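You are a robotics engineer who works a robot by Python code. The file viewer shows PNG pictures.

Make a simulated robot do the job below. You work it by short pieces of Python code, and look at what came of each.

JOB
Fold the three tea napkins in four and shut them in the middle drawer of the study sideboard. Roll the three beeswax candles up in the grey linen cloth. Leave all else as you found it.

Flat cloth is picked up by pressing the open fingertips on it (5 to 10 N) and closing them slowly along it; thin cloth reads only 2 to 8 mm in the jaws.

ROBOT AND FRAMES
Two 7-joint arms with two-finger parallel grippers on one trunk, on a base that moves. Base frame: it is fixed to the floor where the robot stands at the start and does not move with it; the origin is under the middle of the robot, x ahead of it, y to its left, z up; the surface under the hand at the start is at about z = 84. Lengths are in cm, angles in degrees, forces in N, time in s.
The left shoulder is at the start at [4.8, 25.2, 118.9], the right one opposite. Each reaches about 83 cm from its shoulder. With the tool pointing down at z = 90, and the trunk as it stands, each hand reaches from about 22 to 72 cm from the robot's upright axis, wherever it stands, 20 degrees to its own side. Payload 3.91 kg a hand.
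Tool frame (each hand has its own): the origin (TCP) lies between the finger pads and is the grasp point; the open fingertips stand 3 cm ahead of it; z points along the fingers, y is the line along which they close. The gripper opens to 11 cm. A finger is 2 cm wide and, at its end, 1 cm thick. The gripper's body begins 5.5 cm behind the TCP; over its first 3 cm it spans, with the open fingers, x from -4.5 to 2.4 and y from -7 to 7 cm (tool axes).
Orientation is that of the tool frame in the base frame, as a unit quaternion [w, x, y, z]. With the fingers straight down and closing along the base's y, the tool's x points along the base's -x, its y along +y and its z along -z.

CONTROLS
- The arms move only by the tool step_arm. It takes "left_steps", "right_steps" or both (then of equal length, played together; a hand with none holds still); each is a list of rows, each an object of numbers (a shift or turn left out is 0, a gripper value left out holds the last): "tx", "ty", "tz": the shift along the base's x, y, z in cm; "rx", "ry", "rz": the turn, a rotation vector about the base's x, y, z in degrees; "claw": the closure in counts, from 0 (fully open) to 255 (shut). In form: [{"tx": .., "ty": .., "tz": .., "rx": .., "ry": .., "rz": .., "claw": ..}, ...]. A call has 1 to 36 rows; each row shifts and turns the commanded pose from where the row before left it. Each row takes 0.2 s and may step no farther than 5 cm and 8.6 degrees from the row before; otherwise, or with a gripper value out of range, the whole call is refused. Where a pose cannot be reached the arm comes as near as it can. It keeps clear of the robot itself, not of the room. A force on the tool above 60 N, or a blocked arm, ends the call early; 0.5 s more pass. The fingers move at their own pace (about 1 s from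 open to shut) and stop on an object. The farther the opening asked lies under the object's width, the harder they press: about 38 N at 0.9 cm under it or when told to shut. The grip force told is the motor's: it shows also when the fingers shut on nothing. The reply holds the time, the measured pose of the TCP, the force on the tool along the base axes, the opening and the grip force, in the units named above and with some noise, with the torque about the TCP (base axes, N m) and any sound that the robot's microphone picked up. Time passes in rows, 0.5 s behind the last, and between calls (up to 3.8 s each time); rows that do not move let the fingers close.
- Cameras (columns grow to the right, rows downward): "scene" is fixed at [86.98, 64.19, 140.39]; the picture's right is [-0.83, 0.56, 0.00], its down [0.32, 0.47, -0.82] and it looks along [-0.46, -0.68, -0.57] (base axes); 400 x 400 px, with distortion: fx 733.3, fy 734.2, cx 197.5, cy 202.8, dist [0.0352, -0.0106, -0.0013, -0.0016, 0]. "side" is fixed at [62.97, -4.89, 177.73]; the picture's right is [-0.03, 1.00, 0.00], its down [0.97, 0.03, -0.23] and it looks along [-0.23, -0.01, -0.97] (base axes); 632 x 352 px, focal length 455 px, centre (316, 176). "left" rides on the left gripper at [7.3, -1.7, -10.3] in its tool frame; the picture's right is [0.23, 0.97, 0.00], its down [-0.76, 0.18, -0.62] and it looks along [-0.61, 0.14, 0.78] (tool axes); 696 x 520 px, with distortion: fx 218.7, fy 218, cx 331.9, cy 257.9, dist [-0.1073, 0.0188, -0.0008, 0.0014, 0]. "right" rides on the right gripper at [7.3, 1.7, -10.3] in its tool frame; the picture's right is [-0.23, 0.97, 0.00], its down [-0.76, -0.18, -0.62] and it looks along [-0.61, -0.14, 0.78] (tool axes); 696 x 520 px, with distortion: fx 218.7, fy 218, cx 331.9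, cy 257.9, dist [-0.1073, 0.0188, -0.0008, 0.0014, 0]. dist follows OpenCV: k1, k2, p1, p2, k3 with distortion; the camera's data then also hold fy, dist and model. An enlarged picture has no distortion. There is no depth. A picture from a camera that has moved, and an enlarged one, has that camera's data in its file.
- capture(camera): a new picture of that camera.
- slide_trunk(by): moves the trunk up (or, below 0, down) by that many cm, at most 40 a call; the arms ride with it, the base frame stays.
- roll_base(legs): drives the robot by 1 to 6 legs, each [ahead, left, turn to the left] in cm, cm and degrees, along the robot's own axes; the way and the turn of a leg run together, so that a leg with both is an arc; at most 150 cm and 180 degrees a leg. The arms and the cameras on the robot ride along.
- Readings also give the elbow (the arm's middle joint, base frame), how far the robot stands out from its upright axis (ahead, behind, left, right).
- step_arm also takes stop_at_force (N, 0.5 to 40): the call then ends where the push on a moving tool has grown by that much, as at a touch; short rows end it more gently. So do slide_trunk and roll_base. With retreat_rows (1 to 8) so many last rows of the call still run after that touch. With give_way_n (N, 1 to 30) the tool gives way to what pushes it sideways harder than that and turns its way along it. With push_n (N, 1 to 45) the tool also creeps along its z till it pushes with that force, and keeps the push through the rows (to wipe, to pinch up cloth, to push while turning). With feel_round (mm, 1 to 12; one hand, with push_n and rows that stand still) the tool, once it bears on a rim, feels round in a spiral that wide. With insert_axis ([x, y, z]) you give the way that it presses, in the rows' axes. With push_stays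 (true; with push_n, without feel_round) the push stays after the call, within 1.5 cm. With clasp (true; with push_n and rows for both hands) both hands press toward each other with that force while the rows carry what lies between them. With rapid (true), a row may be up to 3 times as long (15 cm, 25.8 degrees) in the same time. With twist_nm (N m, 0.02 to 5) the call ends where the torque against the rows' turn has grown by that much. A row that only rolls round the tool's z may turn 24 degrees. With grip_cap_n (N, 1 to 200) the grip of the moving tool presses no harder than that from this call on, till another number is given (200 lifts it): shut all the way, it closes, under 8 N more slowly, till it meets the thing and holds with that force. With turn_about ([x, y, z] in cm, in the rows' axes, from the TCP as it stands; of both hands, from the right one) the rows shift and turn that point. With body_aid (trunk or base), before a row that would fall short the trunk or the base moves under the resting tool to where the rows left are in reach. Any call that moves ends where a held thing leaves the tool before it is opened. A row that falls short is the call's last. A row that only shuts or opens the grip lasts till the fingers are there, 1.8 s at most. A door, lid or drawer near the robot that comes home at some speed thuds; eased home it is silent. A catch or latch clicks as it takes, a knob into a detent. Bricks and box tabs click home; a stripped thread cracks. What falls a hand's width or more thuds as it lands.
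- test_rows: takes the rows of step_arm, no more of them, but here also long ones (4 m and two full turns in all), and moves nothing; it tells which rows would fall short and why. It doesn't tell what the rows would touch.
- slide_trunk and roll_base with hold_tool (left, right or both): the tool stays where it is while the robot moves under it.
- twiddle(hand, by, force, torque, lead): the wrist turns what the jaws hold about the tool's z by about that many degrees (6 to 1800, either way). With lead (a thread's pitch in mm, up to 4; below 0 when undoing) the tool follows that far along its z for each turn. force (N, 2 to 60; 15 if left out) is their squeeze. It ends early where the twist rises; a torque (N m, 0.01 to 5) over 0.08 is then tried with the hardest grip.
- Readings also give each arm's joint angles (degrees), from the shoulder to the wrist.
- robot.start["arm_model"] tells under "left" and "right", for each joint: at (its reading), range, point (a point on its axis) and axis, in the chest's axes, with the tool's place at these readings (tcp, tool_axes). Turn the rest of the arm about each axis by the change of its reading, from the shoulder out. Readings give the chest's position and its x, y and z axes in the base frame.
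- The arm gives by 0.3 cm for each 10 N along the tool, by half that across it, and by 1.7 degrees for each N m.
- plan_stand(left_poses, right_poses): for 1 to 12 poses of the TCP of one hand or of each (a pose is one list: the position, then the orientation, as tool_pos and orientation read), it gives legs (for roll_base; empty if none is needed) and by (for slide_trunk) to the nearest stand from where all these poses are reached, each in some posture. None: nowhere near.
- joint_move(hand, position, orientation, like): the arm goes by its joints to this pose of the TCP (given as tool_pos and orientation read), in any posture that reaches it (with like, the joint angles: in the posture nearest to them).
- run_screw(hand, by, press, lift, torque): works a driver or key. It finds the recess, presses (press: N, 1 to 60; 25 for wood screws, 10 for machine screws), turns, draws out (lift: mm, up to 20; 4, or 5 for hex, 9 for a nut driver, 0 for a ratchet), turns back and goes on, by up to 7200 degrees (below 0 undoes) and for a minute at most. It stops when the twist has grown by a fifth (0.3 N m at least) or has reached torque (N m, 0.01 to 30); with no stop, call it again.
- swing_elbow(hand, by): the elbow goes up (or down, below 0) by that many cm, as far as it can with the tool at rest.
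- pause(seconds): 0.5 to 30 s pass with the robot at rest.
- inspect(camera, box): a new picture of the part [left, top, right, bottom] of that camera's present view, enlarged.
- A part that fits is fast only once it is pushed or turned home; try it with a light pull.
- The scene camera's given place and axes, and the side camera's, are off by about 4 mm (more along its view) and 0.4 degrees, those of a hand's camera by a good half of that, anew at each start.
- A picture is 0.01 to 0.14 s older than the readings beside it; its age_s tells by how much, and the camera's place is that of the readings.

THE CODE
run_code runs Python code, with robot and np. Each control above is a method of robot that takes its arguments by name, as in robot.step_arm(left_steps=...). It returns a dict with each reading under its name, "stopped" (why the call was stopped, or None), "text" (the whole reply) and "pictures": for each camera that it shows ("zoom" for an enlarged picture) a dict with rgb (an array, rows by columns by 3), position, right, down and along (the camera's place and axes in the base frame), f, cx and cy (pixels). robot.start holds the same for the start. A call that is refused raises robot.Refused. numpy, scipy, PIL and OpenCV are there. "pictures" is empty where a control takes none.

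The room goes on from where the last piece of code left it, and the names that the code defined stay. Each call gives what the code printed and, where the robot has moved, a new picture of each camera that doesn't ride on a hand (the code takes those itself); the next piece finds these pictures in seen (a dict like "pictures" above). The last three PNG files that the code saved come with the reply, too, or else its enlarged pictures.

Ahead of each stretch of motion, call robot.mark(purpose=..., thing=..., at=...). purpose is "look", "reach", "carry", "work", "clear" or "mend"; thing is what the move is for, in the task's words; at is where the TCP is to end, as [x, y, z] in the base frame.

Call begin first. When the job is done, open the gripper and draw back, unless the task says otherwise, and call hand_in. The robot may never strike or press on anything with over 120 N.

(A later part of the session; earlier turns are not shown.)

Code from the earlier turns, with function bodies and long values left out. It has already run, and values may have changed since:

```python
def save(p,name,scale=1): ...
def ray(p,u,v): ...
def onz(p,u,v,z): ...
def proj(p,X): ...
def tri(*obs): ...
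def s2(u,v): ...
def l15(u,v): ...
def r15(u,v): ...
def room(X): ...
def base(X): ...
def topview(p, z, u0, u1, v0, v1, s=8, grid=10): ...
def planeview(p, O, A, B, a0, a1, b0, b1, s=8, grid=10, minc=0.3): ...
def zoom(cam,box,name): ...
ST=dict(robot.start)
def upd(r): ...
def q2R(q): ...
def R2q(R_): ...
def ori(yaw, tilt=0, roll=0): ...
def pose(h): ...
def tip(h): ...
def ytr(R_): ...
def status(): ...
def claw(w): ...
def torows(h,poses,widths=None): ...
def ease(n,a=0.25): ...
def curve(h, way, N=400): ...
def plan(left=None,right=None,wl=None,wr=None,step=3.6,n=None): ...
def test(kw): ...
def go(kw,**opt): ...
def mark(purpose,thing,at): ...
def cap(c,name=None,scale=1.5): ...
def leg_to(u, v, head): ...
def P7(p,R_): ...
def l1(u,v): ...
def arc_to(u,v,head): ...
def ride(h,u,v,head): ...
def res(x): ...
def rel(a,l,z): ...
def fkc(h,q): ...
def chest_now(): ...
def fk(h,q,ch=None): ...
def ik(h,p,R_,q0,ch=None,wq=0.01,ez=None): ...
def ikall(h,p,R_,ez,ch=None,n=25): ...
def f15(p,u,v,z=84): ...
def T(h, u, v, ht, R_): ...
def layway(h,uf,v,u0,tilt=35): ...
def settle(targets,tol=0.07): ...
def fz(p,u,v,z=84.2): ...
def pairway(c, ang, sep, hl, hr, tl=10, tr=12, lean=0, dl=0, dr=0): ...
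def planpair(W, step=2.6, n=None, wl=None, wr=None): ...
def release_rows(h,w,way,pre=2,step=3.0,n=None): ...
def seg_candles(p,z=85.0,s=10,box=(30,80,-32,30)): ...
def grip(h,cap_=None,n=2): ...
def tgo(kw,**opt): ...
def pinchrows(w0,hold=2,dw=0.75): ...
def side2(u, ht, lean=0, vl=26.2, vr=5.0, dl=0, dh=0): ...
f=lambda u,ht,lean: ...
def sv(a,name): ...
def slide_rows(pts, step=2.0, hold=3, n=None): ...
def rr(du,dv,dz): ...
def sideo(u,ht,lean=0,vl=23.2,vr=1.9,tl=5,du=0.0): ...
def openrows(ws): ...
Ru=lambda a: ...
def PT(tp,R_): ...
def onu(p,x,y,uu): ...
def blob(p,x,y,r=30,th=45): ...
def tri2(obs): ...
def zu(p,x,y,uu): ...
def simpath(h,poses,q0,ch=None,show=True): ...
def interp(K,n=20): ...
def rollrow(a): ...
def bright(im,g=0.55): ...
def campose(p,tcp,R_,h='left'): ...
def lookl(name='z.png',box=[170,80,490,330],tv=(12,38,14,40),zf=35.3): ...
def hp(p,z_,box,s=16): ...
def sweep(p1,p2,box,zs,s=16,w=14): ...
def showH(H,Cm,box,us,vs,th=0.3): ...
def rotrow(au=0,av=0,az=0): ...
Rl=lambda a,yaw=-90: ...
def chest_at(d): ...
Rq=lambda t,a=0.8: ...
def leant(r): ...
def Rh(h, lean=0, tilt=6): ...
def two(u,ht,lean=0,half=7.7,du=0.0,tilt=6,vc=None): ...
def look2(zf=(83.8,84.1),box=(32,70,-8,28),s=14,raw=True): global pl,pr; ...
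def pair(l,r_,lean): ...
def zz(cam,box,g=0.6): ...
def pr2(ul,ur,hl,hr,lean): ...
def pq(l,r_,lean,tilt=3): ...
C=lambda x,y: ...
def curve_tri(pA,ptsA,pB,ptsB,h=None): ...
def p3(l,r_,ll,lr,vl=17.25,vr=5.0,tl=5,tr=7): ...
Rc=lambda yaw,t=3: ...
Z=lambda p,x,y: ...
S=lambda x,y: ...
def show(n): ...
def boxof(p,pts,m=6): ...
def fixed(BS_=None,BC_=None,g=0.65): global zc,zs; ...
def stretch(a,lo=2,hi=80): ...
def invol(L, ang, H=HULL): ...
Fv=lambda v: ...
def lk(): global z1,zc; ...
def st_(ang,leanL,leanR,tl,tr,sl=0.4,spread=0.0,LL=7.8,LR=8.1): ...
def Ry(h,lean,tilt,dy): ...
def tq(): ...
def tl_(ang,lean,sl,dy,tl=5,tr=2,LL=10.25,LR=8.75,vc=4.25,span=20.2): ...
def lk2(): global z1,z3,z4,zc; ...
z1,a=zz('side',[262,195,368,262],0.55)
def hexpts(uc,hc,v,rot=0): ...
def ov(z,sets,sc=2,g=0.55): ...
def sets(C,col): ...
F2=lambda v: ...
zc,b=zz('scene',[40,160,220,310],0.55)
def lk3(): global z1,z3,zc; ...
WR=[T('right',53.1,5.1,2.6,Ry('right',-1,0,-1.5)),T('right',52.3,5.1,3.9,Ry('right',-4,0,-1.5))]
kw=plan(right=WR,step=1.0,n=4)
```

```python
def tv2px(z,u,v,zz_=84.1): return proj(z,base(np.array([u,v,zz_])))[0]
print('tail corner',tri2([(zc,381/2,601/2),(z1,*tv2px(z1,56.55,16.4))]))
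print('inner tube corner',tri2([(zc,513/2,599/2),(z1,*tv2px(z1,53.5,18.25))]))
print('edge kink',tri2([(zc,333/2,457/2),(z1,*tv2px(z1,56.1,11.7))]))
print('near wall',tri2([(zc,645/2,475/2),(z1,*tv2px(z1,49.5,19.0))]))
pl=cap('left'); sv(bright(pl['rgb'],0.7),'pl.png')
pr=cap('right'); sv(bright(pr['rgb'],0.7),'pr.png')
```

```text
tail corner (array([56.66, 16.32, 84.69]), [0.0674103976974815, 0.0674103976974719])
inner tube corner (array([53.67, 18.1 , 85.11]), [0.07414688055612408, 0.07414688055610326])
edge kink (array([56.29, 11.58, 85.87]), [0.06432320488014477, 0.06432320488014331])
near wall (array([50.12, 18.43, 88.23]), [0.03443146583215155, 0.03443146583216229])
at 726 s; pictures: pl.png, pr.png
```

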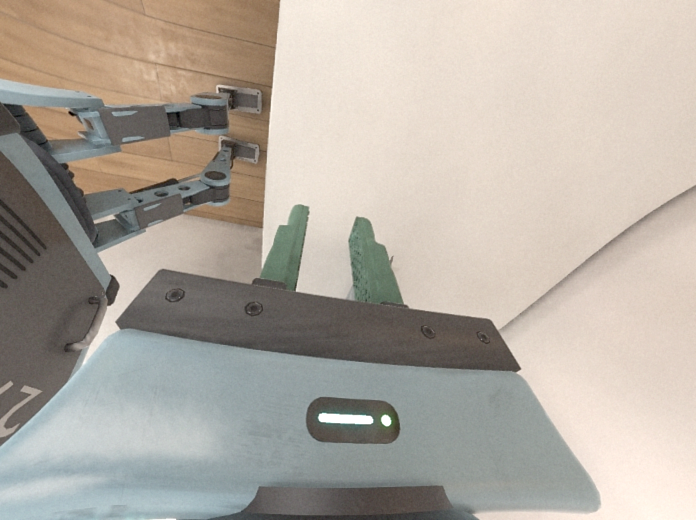

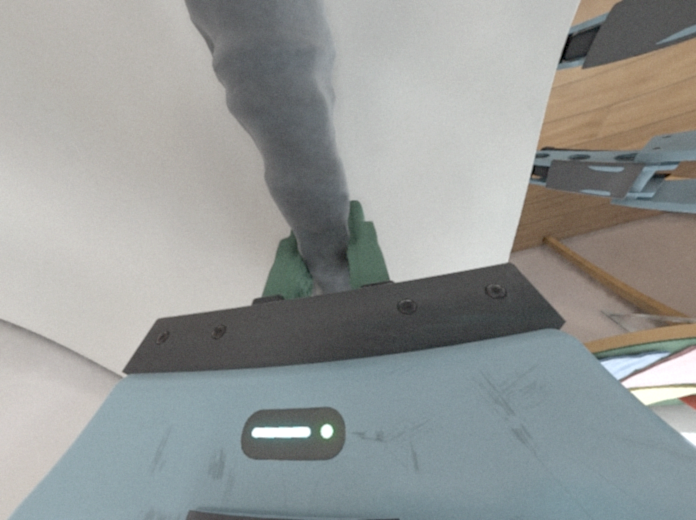

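```python
WR=[T('right',53.8,5.1,4.0,Ry('right',18,0,-1)),T('right',55.0,5.1,3.4,Ry('right',40,0,0)),T('right',55.2,5.1,2.35,Ry('right',50,0,0))]
o=simpath('right',WR+[T('right',47,5.1,3,Ry('right',45,0,0))],ST['right_joint angles'],show=False); print([el.round(1) for q,e,el in o])
mark('work','grey linen cloth',WR[-1][0])
r=tgo(plan(right=WR,step=2.0)); status(); tq(); lk3()
```

```text
[array([ 37. , -24. , 107.6]), array([ 36.8, -25.2, 108.2]), array([ 37.5, -24.5, 109.3]), array([ 37.5, -24.4, 109.2])]
left tcp [ 43.    29.07 102.73] tip [43.   28.97 99.73] ytr [-89.86   1.88  -0.08] w 3.0 grip 0.0 F [ 0.21 -0.06  0.1 ] elbow [ 33.14  58.18 114.9 ] q [99.4, 44.4, -71.8, 122.4, 89.0, -101.0, -13.0]
right tcp [52.84  5.08 88.32] tip [55.14  5.07 86.39] ytr [ 90.04  -0.36 -49.89] w 2.04 grip 9.6 F [-0.28 -0.15 -1.  ] elbow [ 34.75 -25.33 103.7 ] q [81.5, 25.9, -92.1, 112.9, 10.0, -86.8, 0.8]
robot [ 2.92 11.7 ] heading -0.3 chest [  5.75  11.82 119.8 ] trunk [-44.9, 6.5] out [54.0, 28.0, 54.0, 43.0] clock 730.2 stopped None
left torque(room) [ 0.    0.04 -0.01]
right torque(room) [0.03 0.01 0.03]
at 730 s; pictures: scene, side, z3.png, zc.png, tv.png
```

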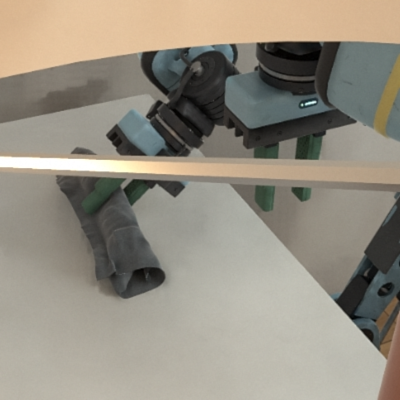

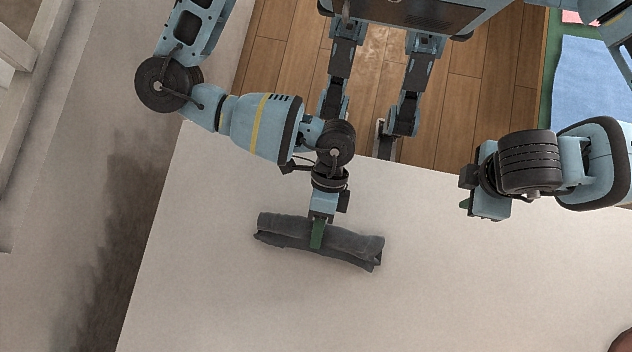

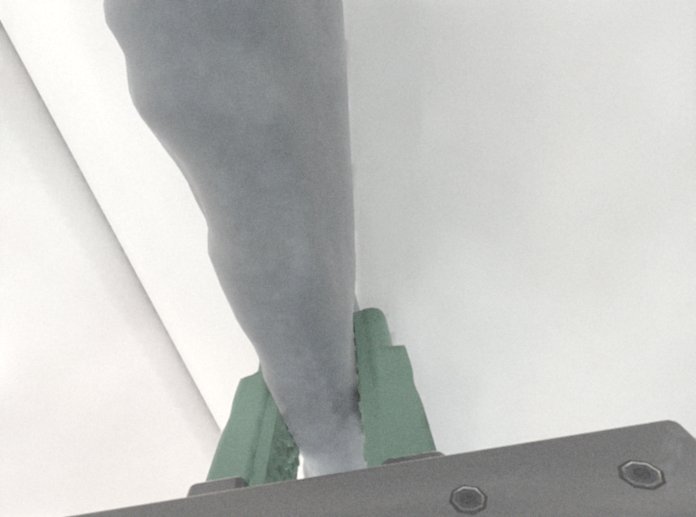

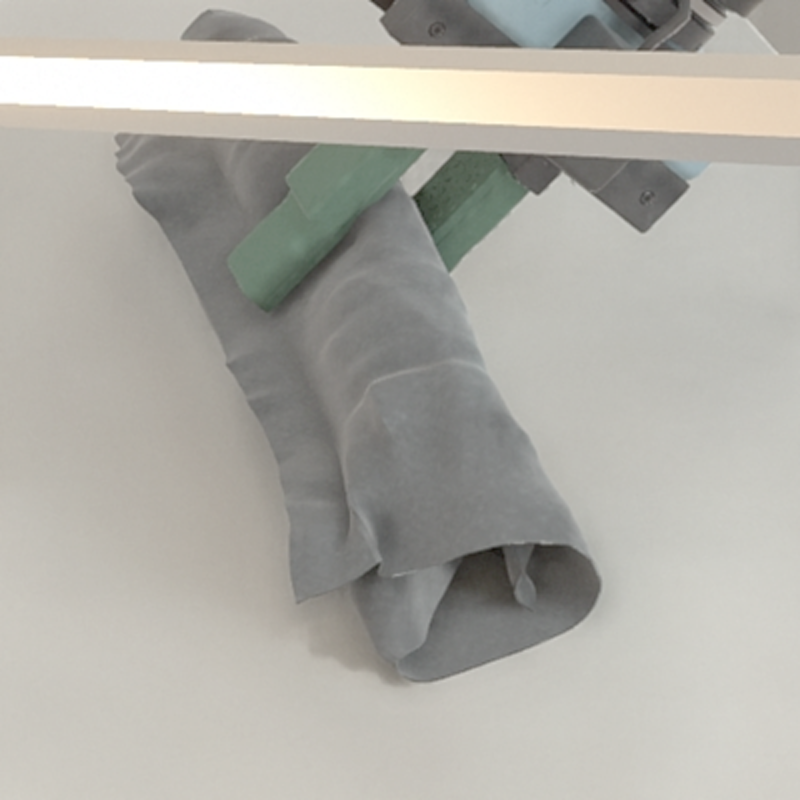

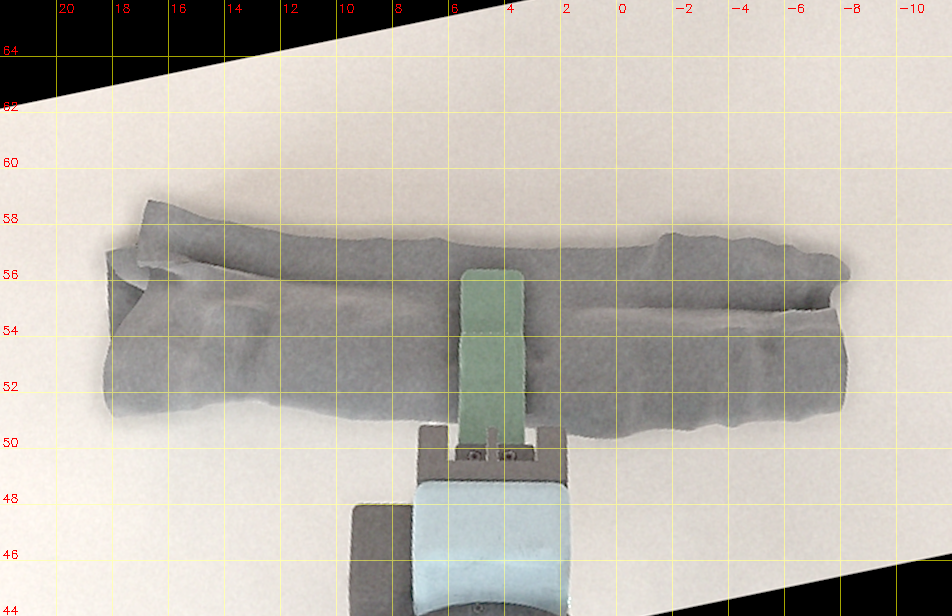

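```python
WR=[T('right',54.2,5.1,2.7,Ry('right',50,0,0)),T('right',51.0,5.1,3.05,Ry('right',50,0,0))]
kw=plan(right=WR,step=1.1,n=5)
for i,row in enumerate(kw['right_steps']): row['claw']=claw([3.0,3.0,3.6,4.2,4.4][i])
kw['right_steps']=[dict(claw=claw(3.0)),dict(tx=0.)]+kw['right_steps']
mark('clear','grey linen cloth',WR[-1][0])
r=tgo(kw,grip_cap_n=200); status(); lk3()
```

```text
left tcp [ 42.99  29.07 102.72] tip [42.99 28.97 99.72] ytr [-89.86   1.88  -0.08] w 3.0 grip 0.0 F [ 0.41 -0.03  0.  ] elbow [ 33.14  58.18 114.9 ] q [99.3, 44.4, -71.8, 122.3, 89.0, -101.0, -13.1]
right tcp [48.72  5.08 89.01] tip [51.03  5.1  87.09] ytr [ 90.2    0.23 -50.31] w 4.44 grip 0.1 F [-0.3  -0.05  0.2 ] elbow [ 34.14 -25.83 103.2 ] q [80.3, 26.8, -93.8, 120.7, 7.5, -93.0, 3.8]
robot [ 2.92 11.7 ] heading -0.3 chest [  5.73  11.82 119.82] trunk [-44.9, 6.5] out [50.0, 28.0, 54.0, 44.0] clock 732.3 stopped None
at 732 s; pictures: scene, side, z3.png, zc.png, tv.png
```

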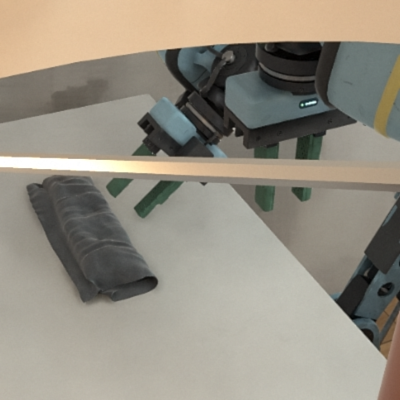

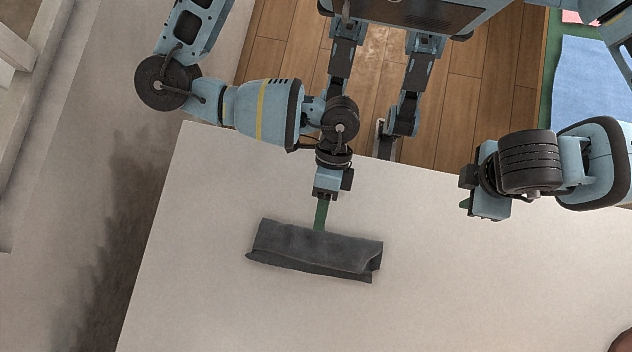

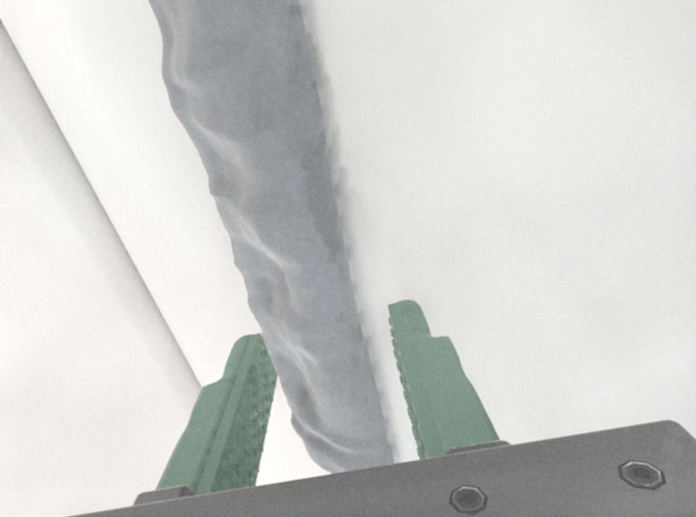

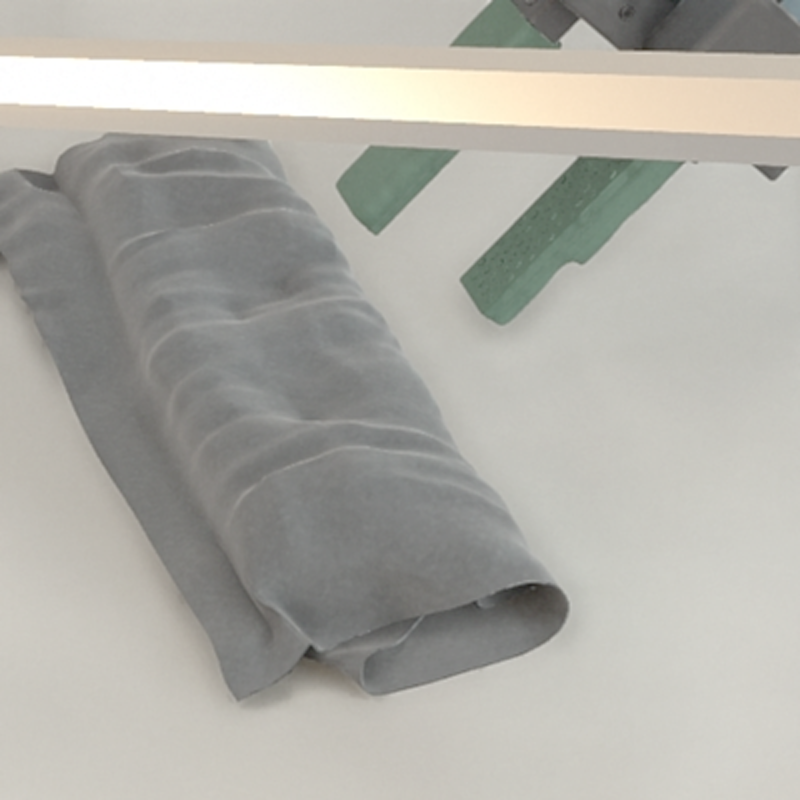

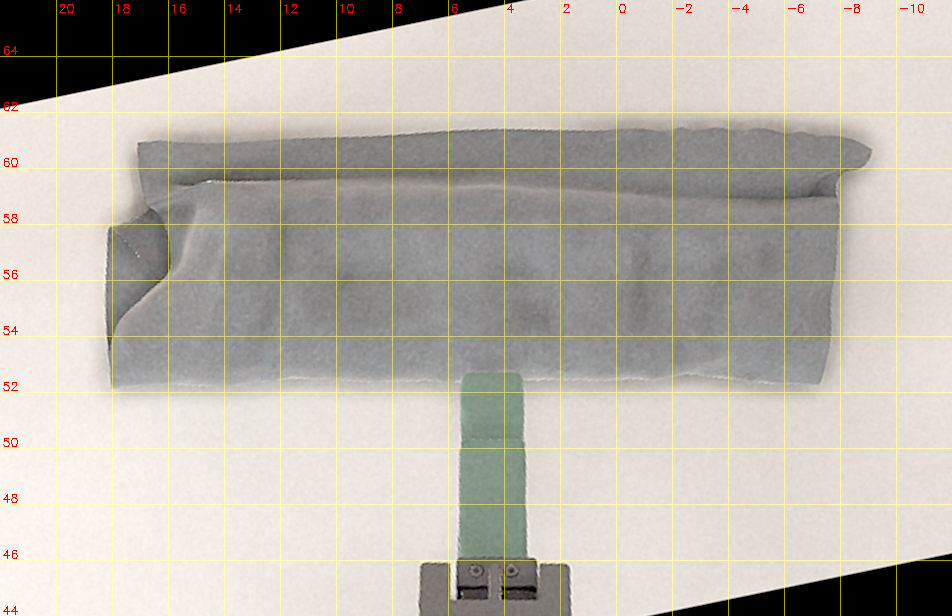

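```python
print([j['range'] for j in robot.start['arm_model']['right']['joints']] if 'joints' in robot.start['arm_model']['right'] else robot.start['arm_model']['right'])
for lean in(-40,-45,-50):
    WR=[T('right',51,5.1,7,Ry('right',25,0,0)),T('right',56,5.1,4,Ry('right',0,0,0)),T('right',49,4,7,Ry('right',-20,0,0)),T('right',41.5,2.5,6.5,Ry('right',lean,0,0)),T('right',46,2.5,2.3,Ry('right',lean,0,0)),T('right',50,2.5,3.2,Ry('right',lean+3,0,0))]
    kw=plan(right=WR,step=3.0); print(lean,len(kw['right_steps']),robot.test_rows(**kw)['text'][:350])
    o=simpath('right',WR,ST['right_joint angles'],show=False)
    for q,e,el in o[3:]: print('  ',q.round(0),round(e,2),el.round(1))
```

```text
{'at': [-5.85, 136.73, 26.05, 120.99, 123.41, -63.02, 44.29], 'range': [[-66.0, 170.0], [-23.0, 147.0], [-147.0, 147.0], [2.0, 144.0], [-164.0, 164.0], [-115.0, 115.0], [-172.0, 172.0]], 'point': [[2.0, -18.2, 0.0], [2.0, -25.2, 0.0], [2.74, -32.04, 7.23], [7.24, -47.05, 24.73], [16.28, -42.16, 25.0], [32.03, -29.06, 20.93], [33.99, -29.03, 15.79]], 'axis': [[0.0, -1.0, 0.0], [-0.9948, 0.0, 0.102], [0.0742, -0.6854, 0.7243], [-0.3741, 0.6542, 0.6574], [0.7543, 0.627, -0.1947], [0.6564, -0.7133, 0.2457], [0.3557, 0.0054, -0.9346]], 'slides': [False, False, False, False, False, False, False], 'tcp': [38.79, -28.96, 3.17], 'tool_axes': [[-0.9346, -0.0037, -0.3557], [-0.0053, 1.0, 0.0037], [0.3557, 0.0054, -0.9346]]}
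-40 27 every row is in reach
   [  89.   21.  -78.   83.  106. -110.  -24.] 0.0 [ 37.6 -22.6 107.9]
   [  90.   15.  -83.   65.  103. -109.  -37.] 0.0 [ 38.5 -19.  107.8]
   [  92.   10.  -81.   54.   99. -110.  -43.] 0.0 [ 39.3 -16.5 109.1]
-45 28 every row is in reach
   [  91.   19.  -82.   78.  111. -110.  -26.] 0.0 [ 38.1 -21.7 108.5]
   [  93.   12.  -89.   58.  109. -109.  -41.] 0.0 [ 39.1 -17.5 108.8]
   [  94.    7.  -87.   45.  105. -112.  -48.] 0.0 [ 39.6 -14.3 109.9]
-50 29 every row is in reach
   [  93.   18.  -86.   73.  116. -111.  -29.] 0.0 [ 38.5 -20.8 109.1]
   [  92.    9.  -90.   50.  112. -113.  -44.] 0.0 [ 39.1 -15.6 108.5]
   [  97.    1.  -97.   34.  114. -114.  -54.] 0.0 [ 39.8 -11.3 110.6]
at 732 s; pictures: scene, side
```

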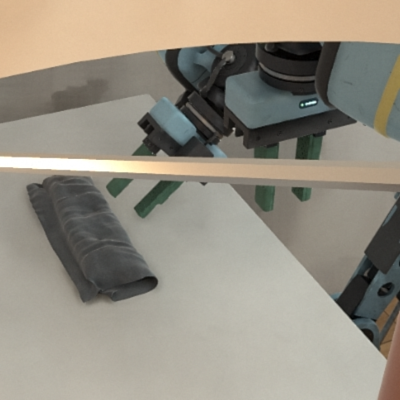

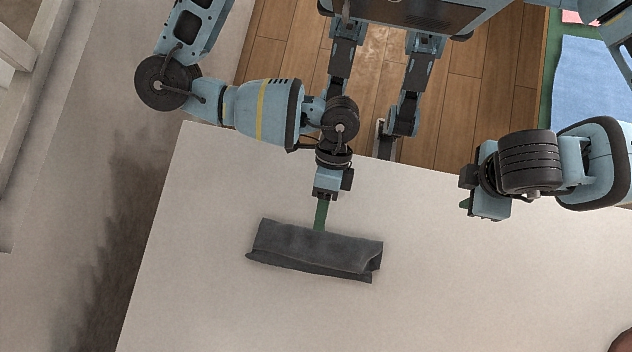

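```python
RG=Ry('right',0,0,0)
WR=[T('right',51.8,5.1,5.4,Ry('right',34,0,0)),T('right',55.0,5.1,5.4,Ry('right',7,0,0)),T('right',55.9,5.1,3.2,RG),T('right',55.9,5.1,0.35,RG)]
kw=plan(right=WR,step=2.4); n=len(kw['right_steps']); print(n)
for i,row in enumerate(kw['right_steps']): row['claw']=claw(float(np.interp(i,[0,n*0.25,n*0.6],[4.4,4.4,8.9])))
mark('reach','grey linen cloth',WR[-1][0])
r=tgo(kw); status()
mark('work','grey linen cloth',T('right',55.9,5.1,1.4,RG)[0])
r=go(dict(right_steps=[dict(claw=claw(7.6)),dict(claw=claw(6.6)),dict(claw=claw(1.6)),dict(tx=0.)]),grip_cap_n=10); status()
r=go(dict(right_steps=[rr(0,0,0.25),rr(0,0,0.3),rr(0,0,0.2),dict(tx=0.)])); status(); lk3()
```

```text
17
left tcp [ 42.99  29.06 102.74] tip [42.99 28.96 99.74] ytr [-89.86   1.88  -0.08] w 3.0 grip 0.0 F [ 0.13 -0.18  0.1 ] elbow [ 33.17  58.17 114.99] q [99.3, 44.4, -71.8, 122.3, 89.0, -101.0, -13.1]
right tcp [55.87  5.14 87.42] tip [55.87  5.12 84.42] ytr [90.06 -0.32 -0.03] w 8.73 grip 0.0 F [ 0.03 -0.2   0.  ] elbow [ 37.72 -19.73 106.22] q [86.2, 15.8, -74.9, 78.7, 65.2, -92.9, -31.1]
robot [ 2.92 11.7 ] heading -0.3 chest [  5.72  11.82 119.84] trunk [-44.9, 6.5] out [59.0, 28.0, 54.0, 39.0] clock 736.2 stopped None
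left tcp [ 42.99  29.07 102.73] tip [42.99 28.97 99.73] ytr [-89.86   1.88  -0.08] w 3.0 grip 0.1 F [ 0.02 -0.1  -0.1 ] elbow [ 33.17  58.17 114.99] q [99.3, 44.4, -71.8, 122.3, 89.0, -101.0, -13.1]
right tcp [55.88  5.15 87.42] tip [55.88  5.14 84.42] ytr [90.22 -0.24 -0.1 ] w 5.92 grip 7.6 F [ 0.23 -0.16  0.2 ] elbow [ 37.72 -19.73 106.22] q [86.2, 15.8, -74.9, 78.7, 65.2, -92.8, -31.1]
robot [ 2.92 11.7 ] heading -0.3 chest [  5.73  11.82 119.83] trunk [-44.9, 6.5] out [59.0, 28.0, 54.0, 39.0] clock 742.9 stopped None
left tcp [ 42.99  29.07 102.72] tip [42.99 28.97 99.72] ytr [-89.86   1.88  -0.08] w 3.0 grip 0.1 F [ 0.31 -0.05 -0.1 ] elbow [ 33.17  58.16 114.89] q [99.3, 44.4, -71.8, 122.3, 89.0, -101.0, -13.1]
right tcp [55.87  5.14 88.12] tip [55.87  5.12 85.12] ytr [90.06 -0.32 -0.03] w 4.81 grip 0.0 F [ 0.45 -0.23 -0.1 ] elbow [ 37.82 -19.82 106.49] q [86.7, 15.9, -74.6, 79.3, 65.5, -93.6, -30.8]
robot [ 2.92 11.7 ] heading -0.3 chest [  5.73  11.82 119.83] trunk [-44.9, 6.5] out [59.0, 28.0, 54.0, 39.0] clock 744.2 stopped None
at 745 s; pictures: scene, side, z3.png, zc.png, tv.png
```

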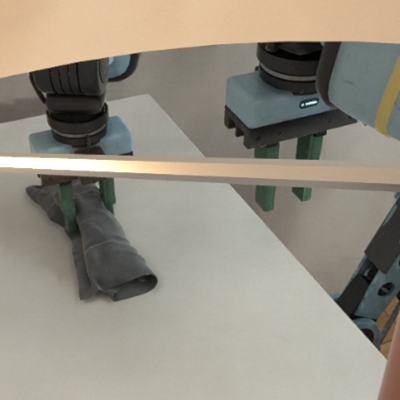

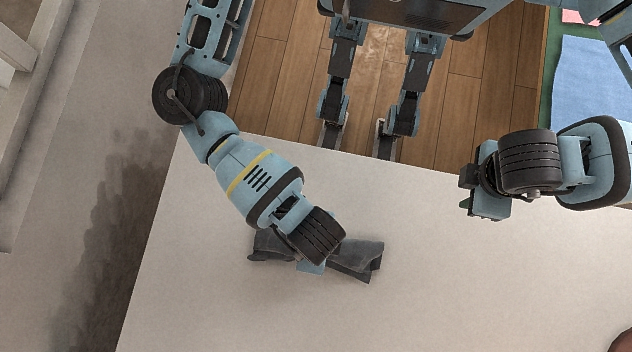

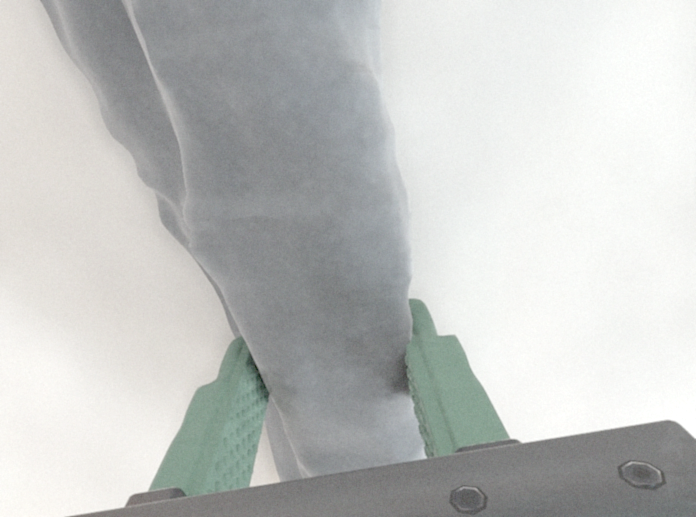

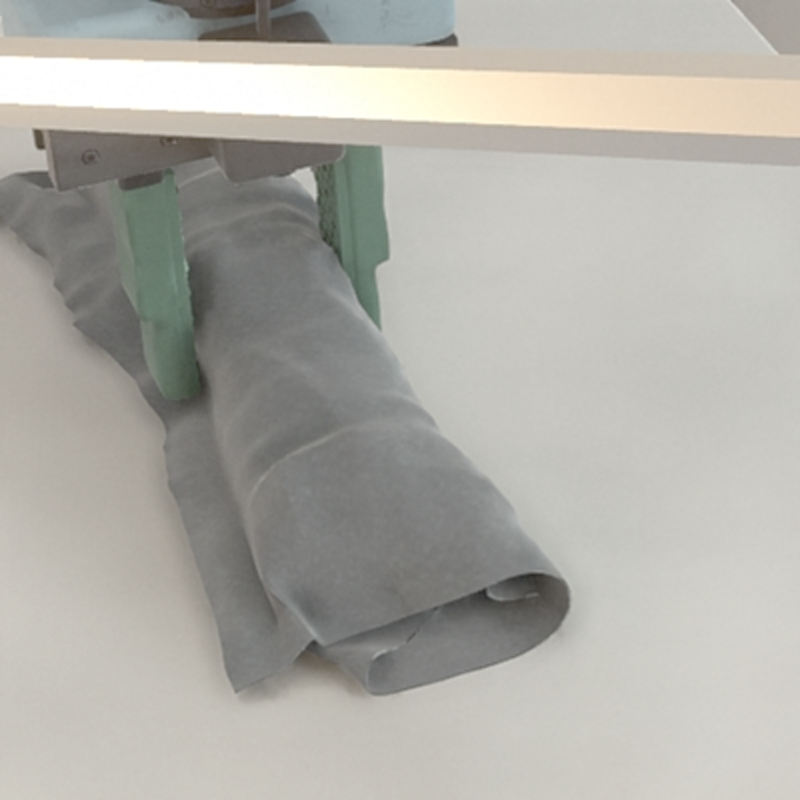

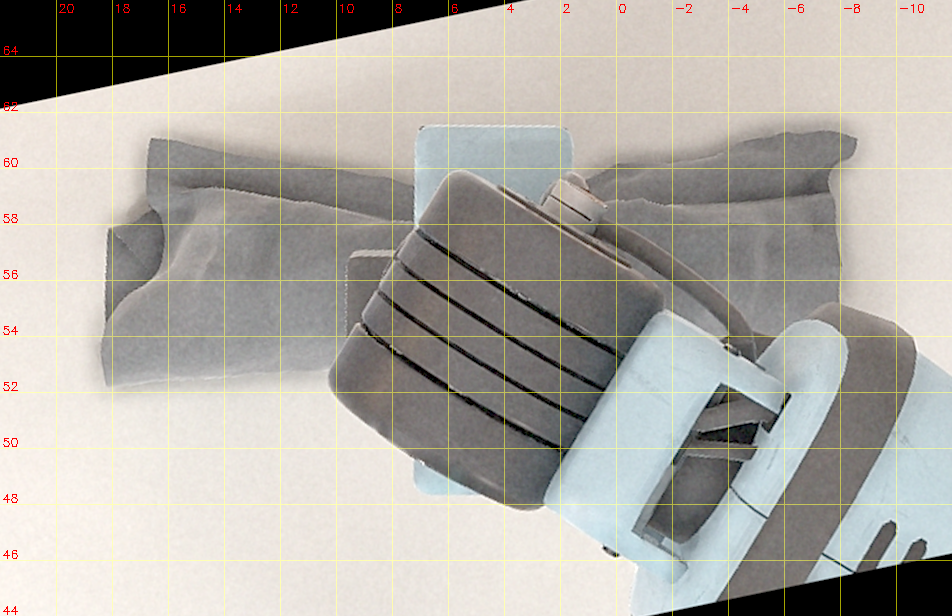

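```python
r=go(dict(right_steps=[dict(**rr(0,0,-0.25),claw=claw(5.2)),rr(0,0,-0.3),rr(0,0,-0.2)]),stop_at_force=4); status()
r=go(dict(right_steps=[dict(claw=claw(1.6)),dict(tx=0.)]),grip_cap_n=10); status(); lk3()
```

```text
left tcp [ 43.    29.07 102.74] tip [43.   28.97 99.74] ytr [-89.86   1.88  -0.08] w 3.0 grip 0.1 F [0.08 0.12 0.2 ] elbow [ 33.17  58.17 115.02] q [99.2, 44.4, -71.9, 122.3, 88.9, -100.9, -13.1]
right tcp [55.93  5.11 87.4 ] tip [55.91  5.09 84.4 ] ytr [90.14 -0.28  0.38] w 5.25 grip 0.1 F [ 0.03 -0.2   0.2 ] elbow [ 37.8  -19.7  106.61] q [86.8, 15.7, -75.9, 78.0, 66.3, -92.4, -31.3]
robot [ 2.92 11.7 ] heading -0.3 chest [  5.69  11.79 119.93] trunk [-44.9, 6.5] out [59.0, 28.0, 54.0, 39.0] clock 746.5 stopped None
left tcp [ 42.99  29.07 102.73] tip [42.99 28.97 99.73] ytr [-89.86   1.88  -0.08] w 3.0 grip 0.1 F [0.08 0.12 0.1 ] elbow [ 33.17  58.17 115.02] q [99.2, 44.4, -71.9, 122.3, 88.9, -100.9, -13.1]
right tcp [55.92  5.13 87.41] tip [55.91  5.11 84.41] ytr [90.14 -0.35  0.3 ] w 3.92 grip 10.1 F [0.  0.  0.1] elbow [ 37.8  -19.7  106.61] q [86.8, 15.8, -75.9, 78.1, 66.2, -92.3, -31.3]
robot [ 2.92 11.7 ] heading -0.3 chest [  5.67  11.79 119.93] trunk [-44.9, 6.5] out [59.0, 28.0, 54.0, 39.0] clock 748.0 stopped None
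at 748 s; pictures: scene, side, z3.png, zc.png, tv.png
```

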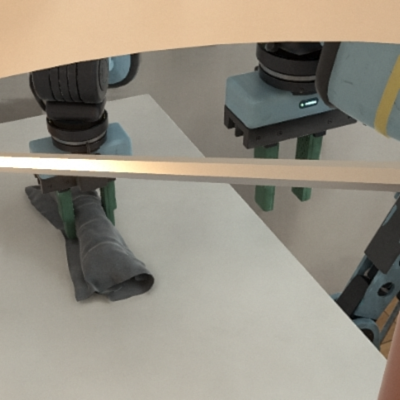

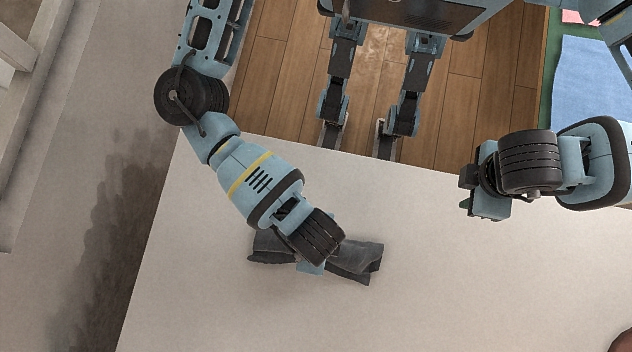

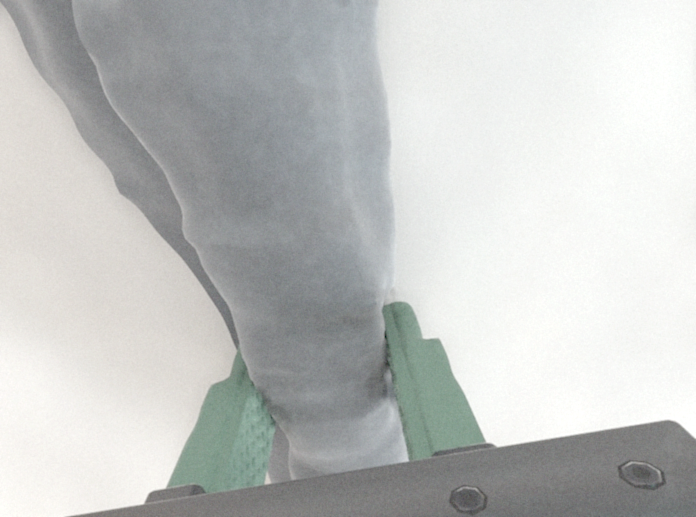

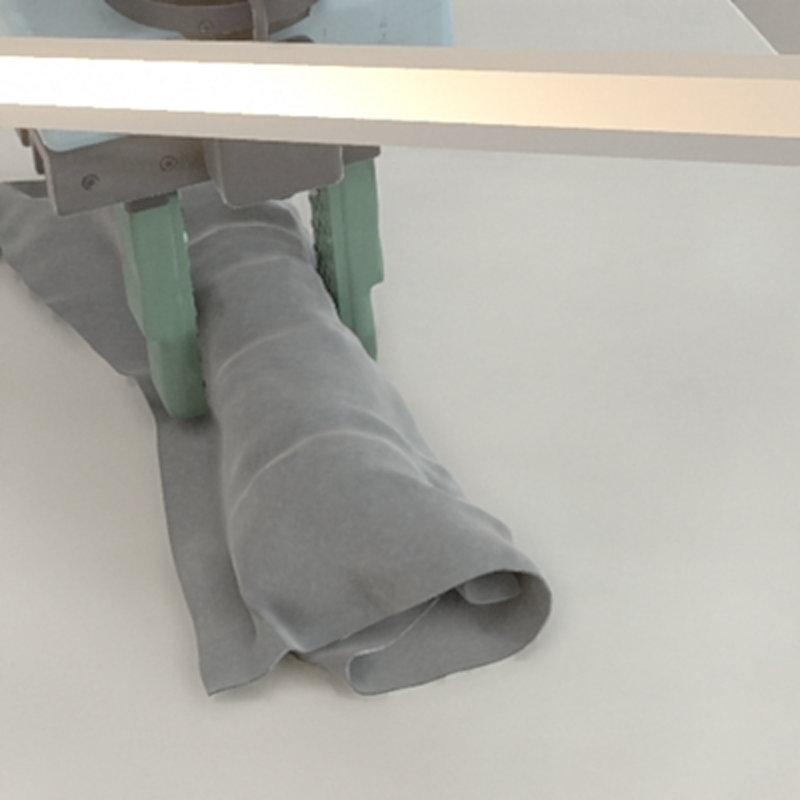

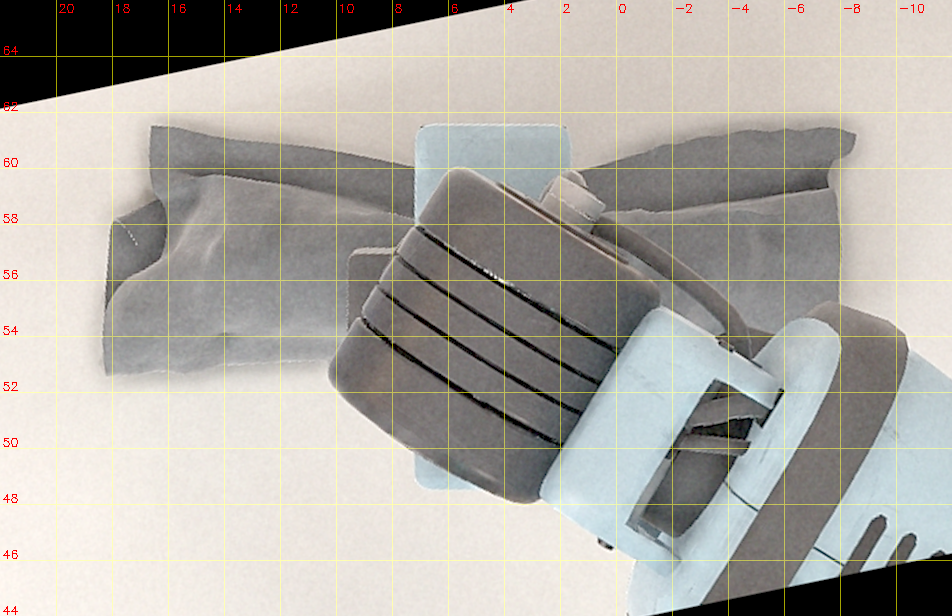

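```python
r=go(dict(right_steps=[rr(0,0,0.3),rr(0,0,0.4),rr(0,0,0.3),dict(tx=0.),dict(tx=0.)])); status(); tq(); lk3()
```

```text
left tcp [ 42.96  29.06 102.72] tip [42.96 28.97 99.72] ytr [-89.86   1.88  -0.08] w 3.0 grip 0.0 F [0.06 0.21 0.1 ] elbow [ 33.17  58.17 115.02] q [99.2, 44.4, -72.0, 122.3, 88.9, -100.9, -13.1]
right tcp [55.92  5.08 88.57] tip [55.91  5.07 85.57] ytr [90.14 -0.18  0.15] w 3.44 grip 6.1 F [-0.57 -0.81  4.  ] elbow [ 37.96 -19.9  107.1 ] q [87.6, 16.0, -75.3, 78.9, 66.8, -93.4, -30.9]
robot [ 2.92 11.7 ] heading -0.3 chest [  5.64  11.78 119.94] trunk [-44.9, 6.5] out [59.0, 28.0, 54.0, 39.0] clock 749.9 stopped None
left torque(room) [-0.05  0.    0.  ]
right torque(room) [ 0.05 -0.   -0.01]
at 750 s; pictures: scene, side, z3.png, zc.png, tv.png
```

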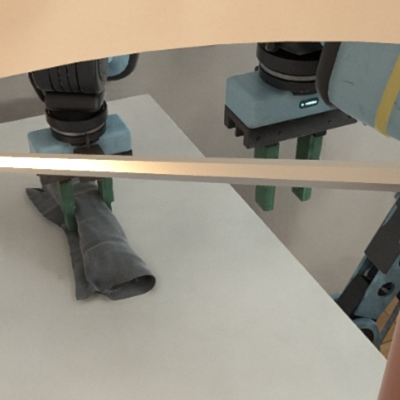

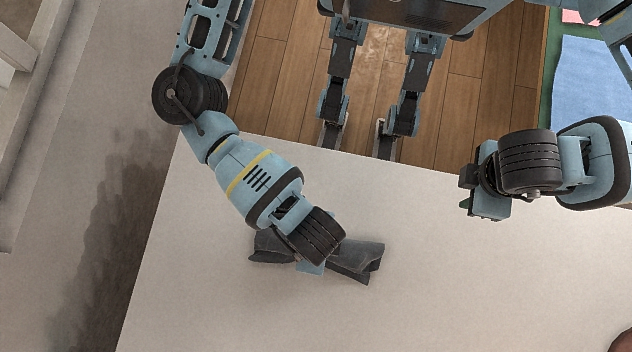

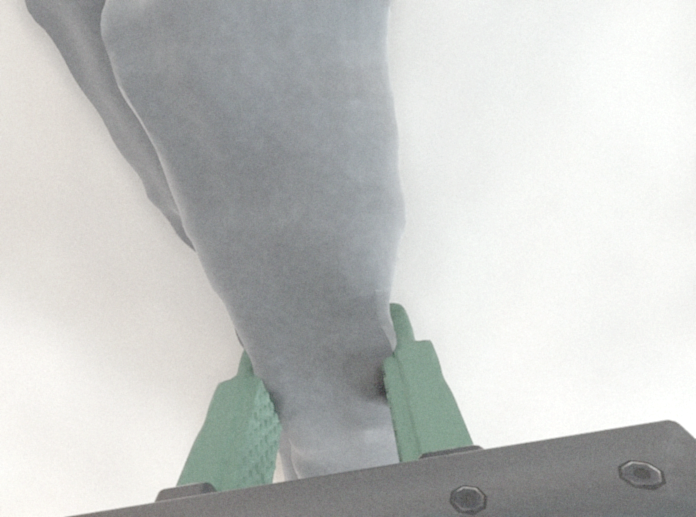

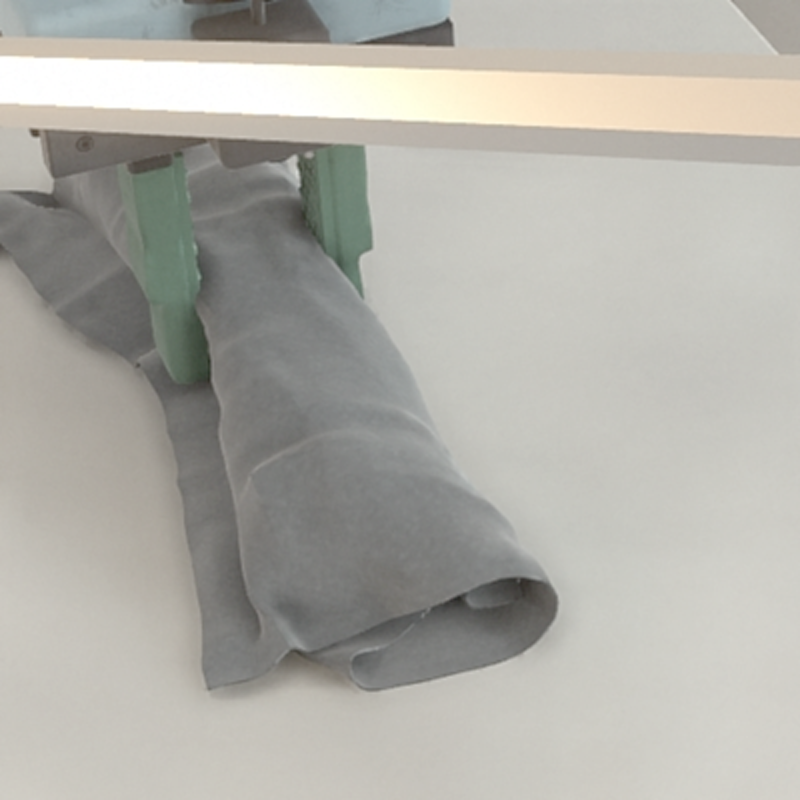

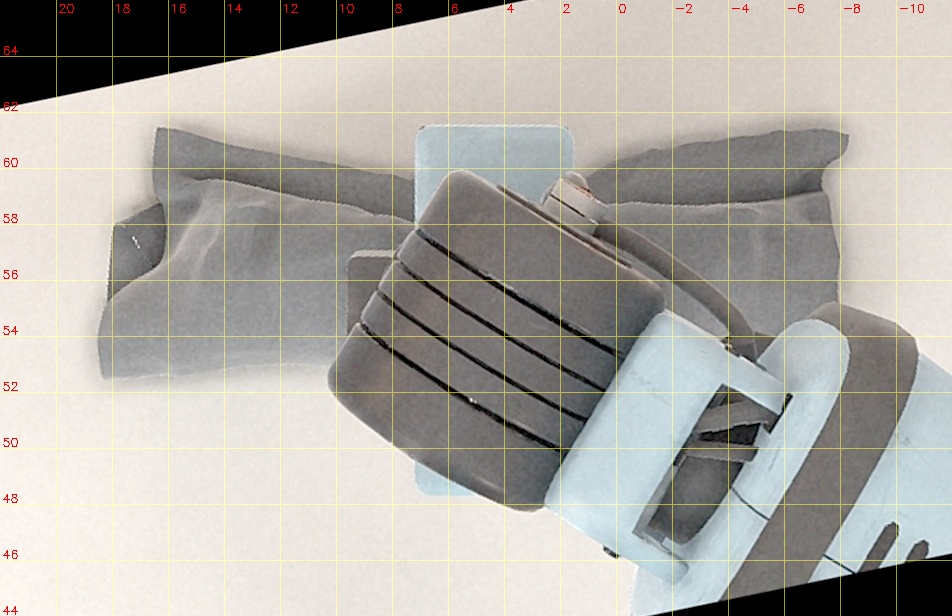

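```python
r=go(dict(right_steps=[dict(**rr(0,0,0.2),claw=claw(1.0)),rr(0,0,0.25),rr(0,0,0.15),dict(tx=0.),dict(tx=0.),dict(tx=0.)]),grip_cap_n=10); status(); tq(); lk3()
```

```text
left tcp [ 42.98  29.08 102.74] tip [42.97 28.98 99.74] ytr [-89.86   1.88  -0.08] w 3.0 grip 0.1 F [0.26 0.25 0.  ] elbow [ 33.17  58.17 115.02] q [99.2, 44.4, -71.9, 122.3, 88.9, -100.9, -13.1]
right tcp [55.94  5.11 89.11] tip [55.94  5.1  86.11] ytr [90.06 -0.16 -0.01] w 2.26 grip 7.5 F [ 0.84 -0.16  3.1 ] elbow [ 38.06 -19.98 107.29] q [87.9, 16.1, -75.0, 79.5, 66.9, -93.9, -30.5]
robot [ 2.92 11.7 ] heading -0.3 chest [  5.66  11.8  119.94] trunk [-44.9, 6.5] out [59.0, 28.0, 54.0, 39.0] clock 751.4 stopped None
left torque(room) [-0.05  0.03 -0.01]
right torque(room) [ 0.04 -0.05  0.  ]
at 752 s; pictures: scene, side, z3.png, zc.png, tv.png
```

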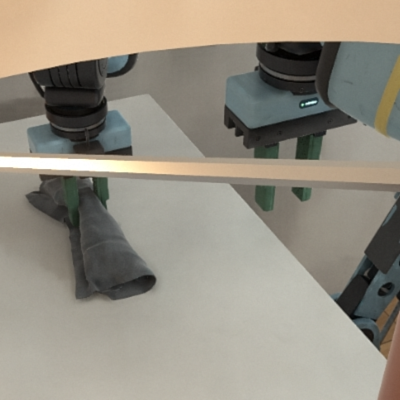

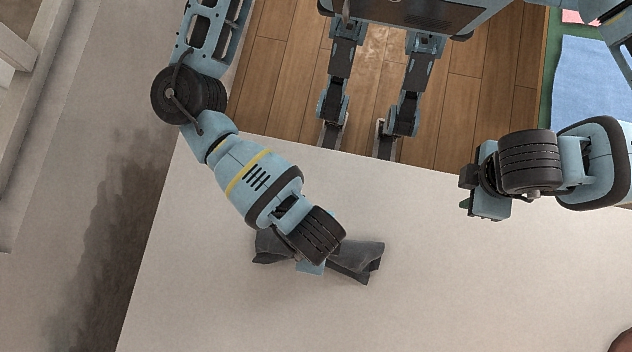

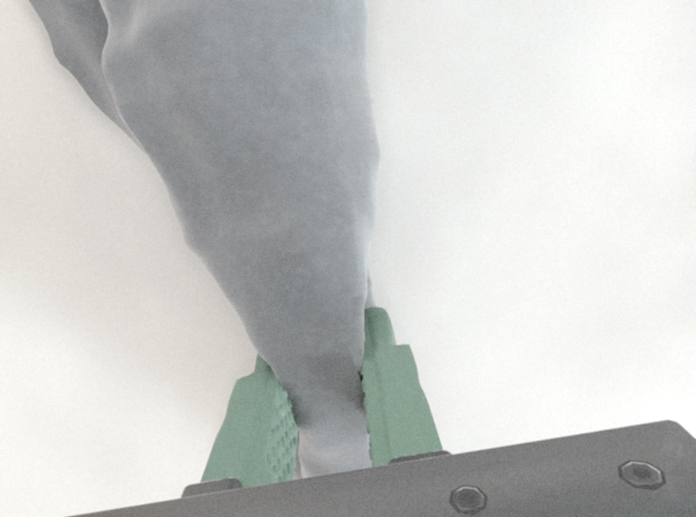

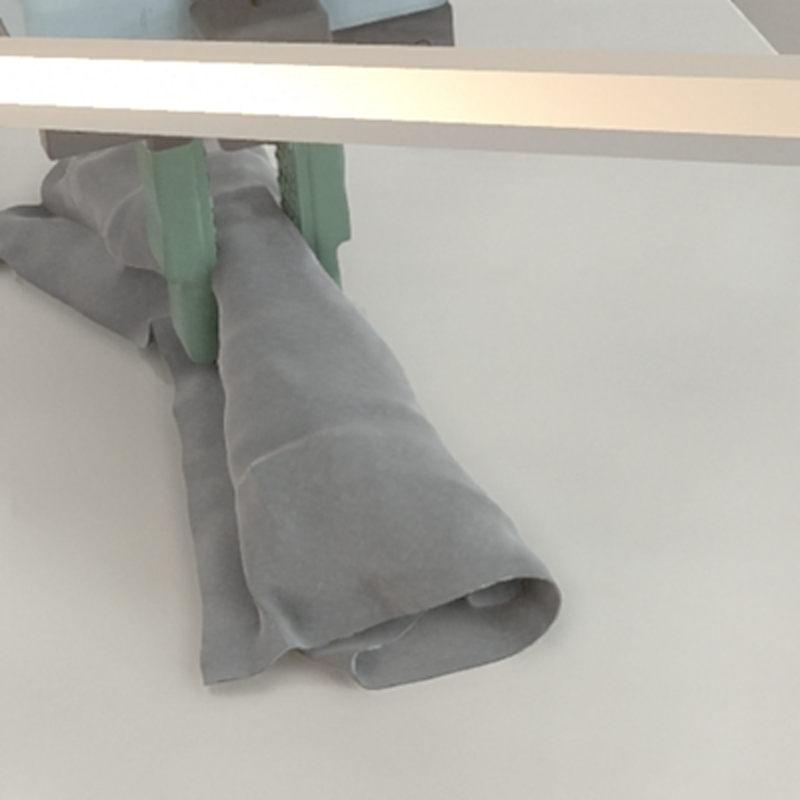

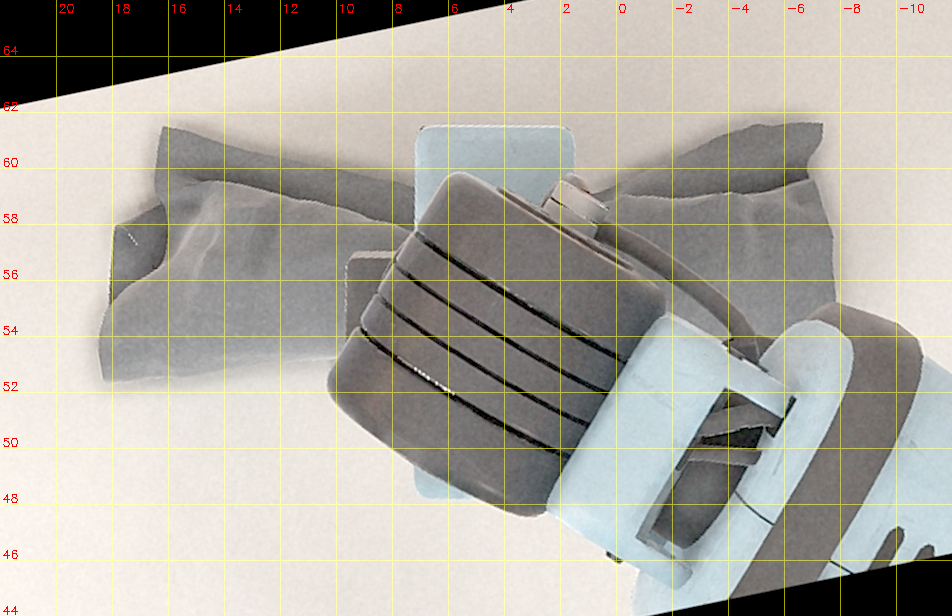

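```python
r=go(dict(right_steps=[dict(**rr(0,0,0.15),claw=claw(0.9)),rr(0,0,0.25),rr(0,0,0.4),rr(0,0,0.4),dict(tx=0.),dict(tx=0.)]),grip_cap_n=14); status(); tq(); lk3()
```

```text
left tcp [ 43.    29.07 102.74] tip [43.   28.97 99.74] ytr [-89.86   1.88  -0.08] w 3.0 grip 0.0 F [-0.05  0.3   0.3 ] elbow [ 33.17  58.17 115.02] q [99.2, 44.4, -71.9, 122.3, 88.9, -100.9, -13.1]
right tcp [55.92  5.1  90.15] tip [55.91  5.1  87.15] ytr [89.9  -0.01  0.16] w 2.07 grip 11.3 F [-0.05 -0.31 -1.3 ] elbow [ 38.19 -20.05 107.7 ] q [88.6, 16.3, -74.3, 80.2, 67.7, -95.1, -30.1]
robot [ 2.92 11.7 ] heading -0.3 chest [  5.69  11.79 119.93] trunk [-44.9, 6.5] out [59.0, 28.0, 54.0, 39.0] clock 752.8 stopped None
left torque(room) [-0.06 -0.   -0.01]
right torque(room) [ 0.05 -0.01  0.  ]
at 753 s; pictures: scene, side, z3.png, zc.png, tv.png
```

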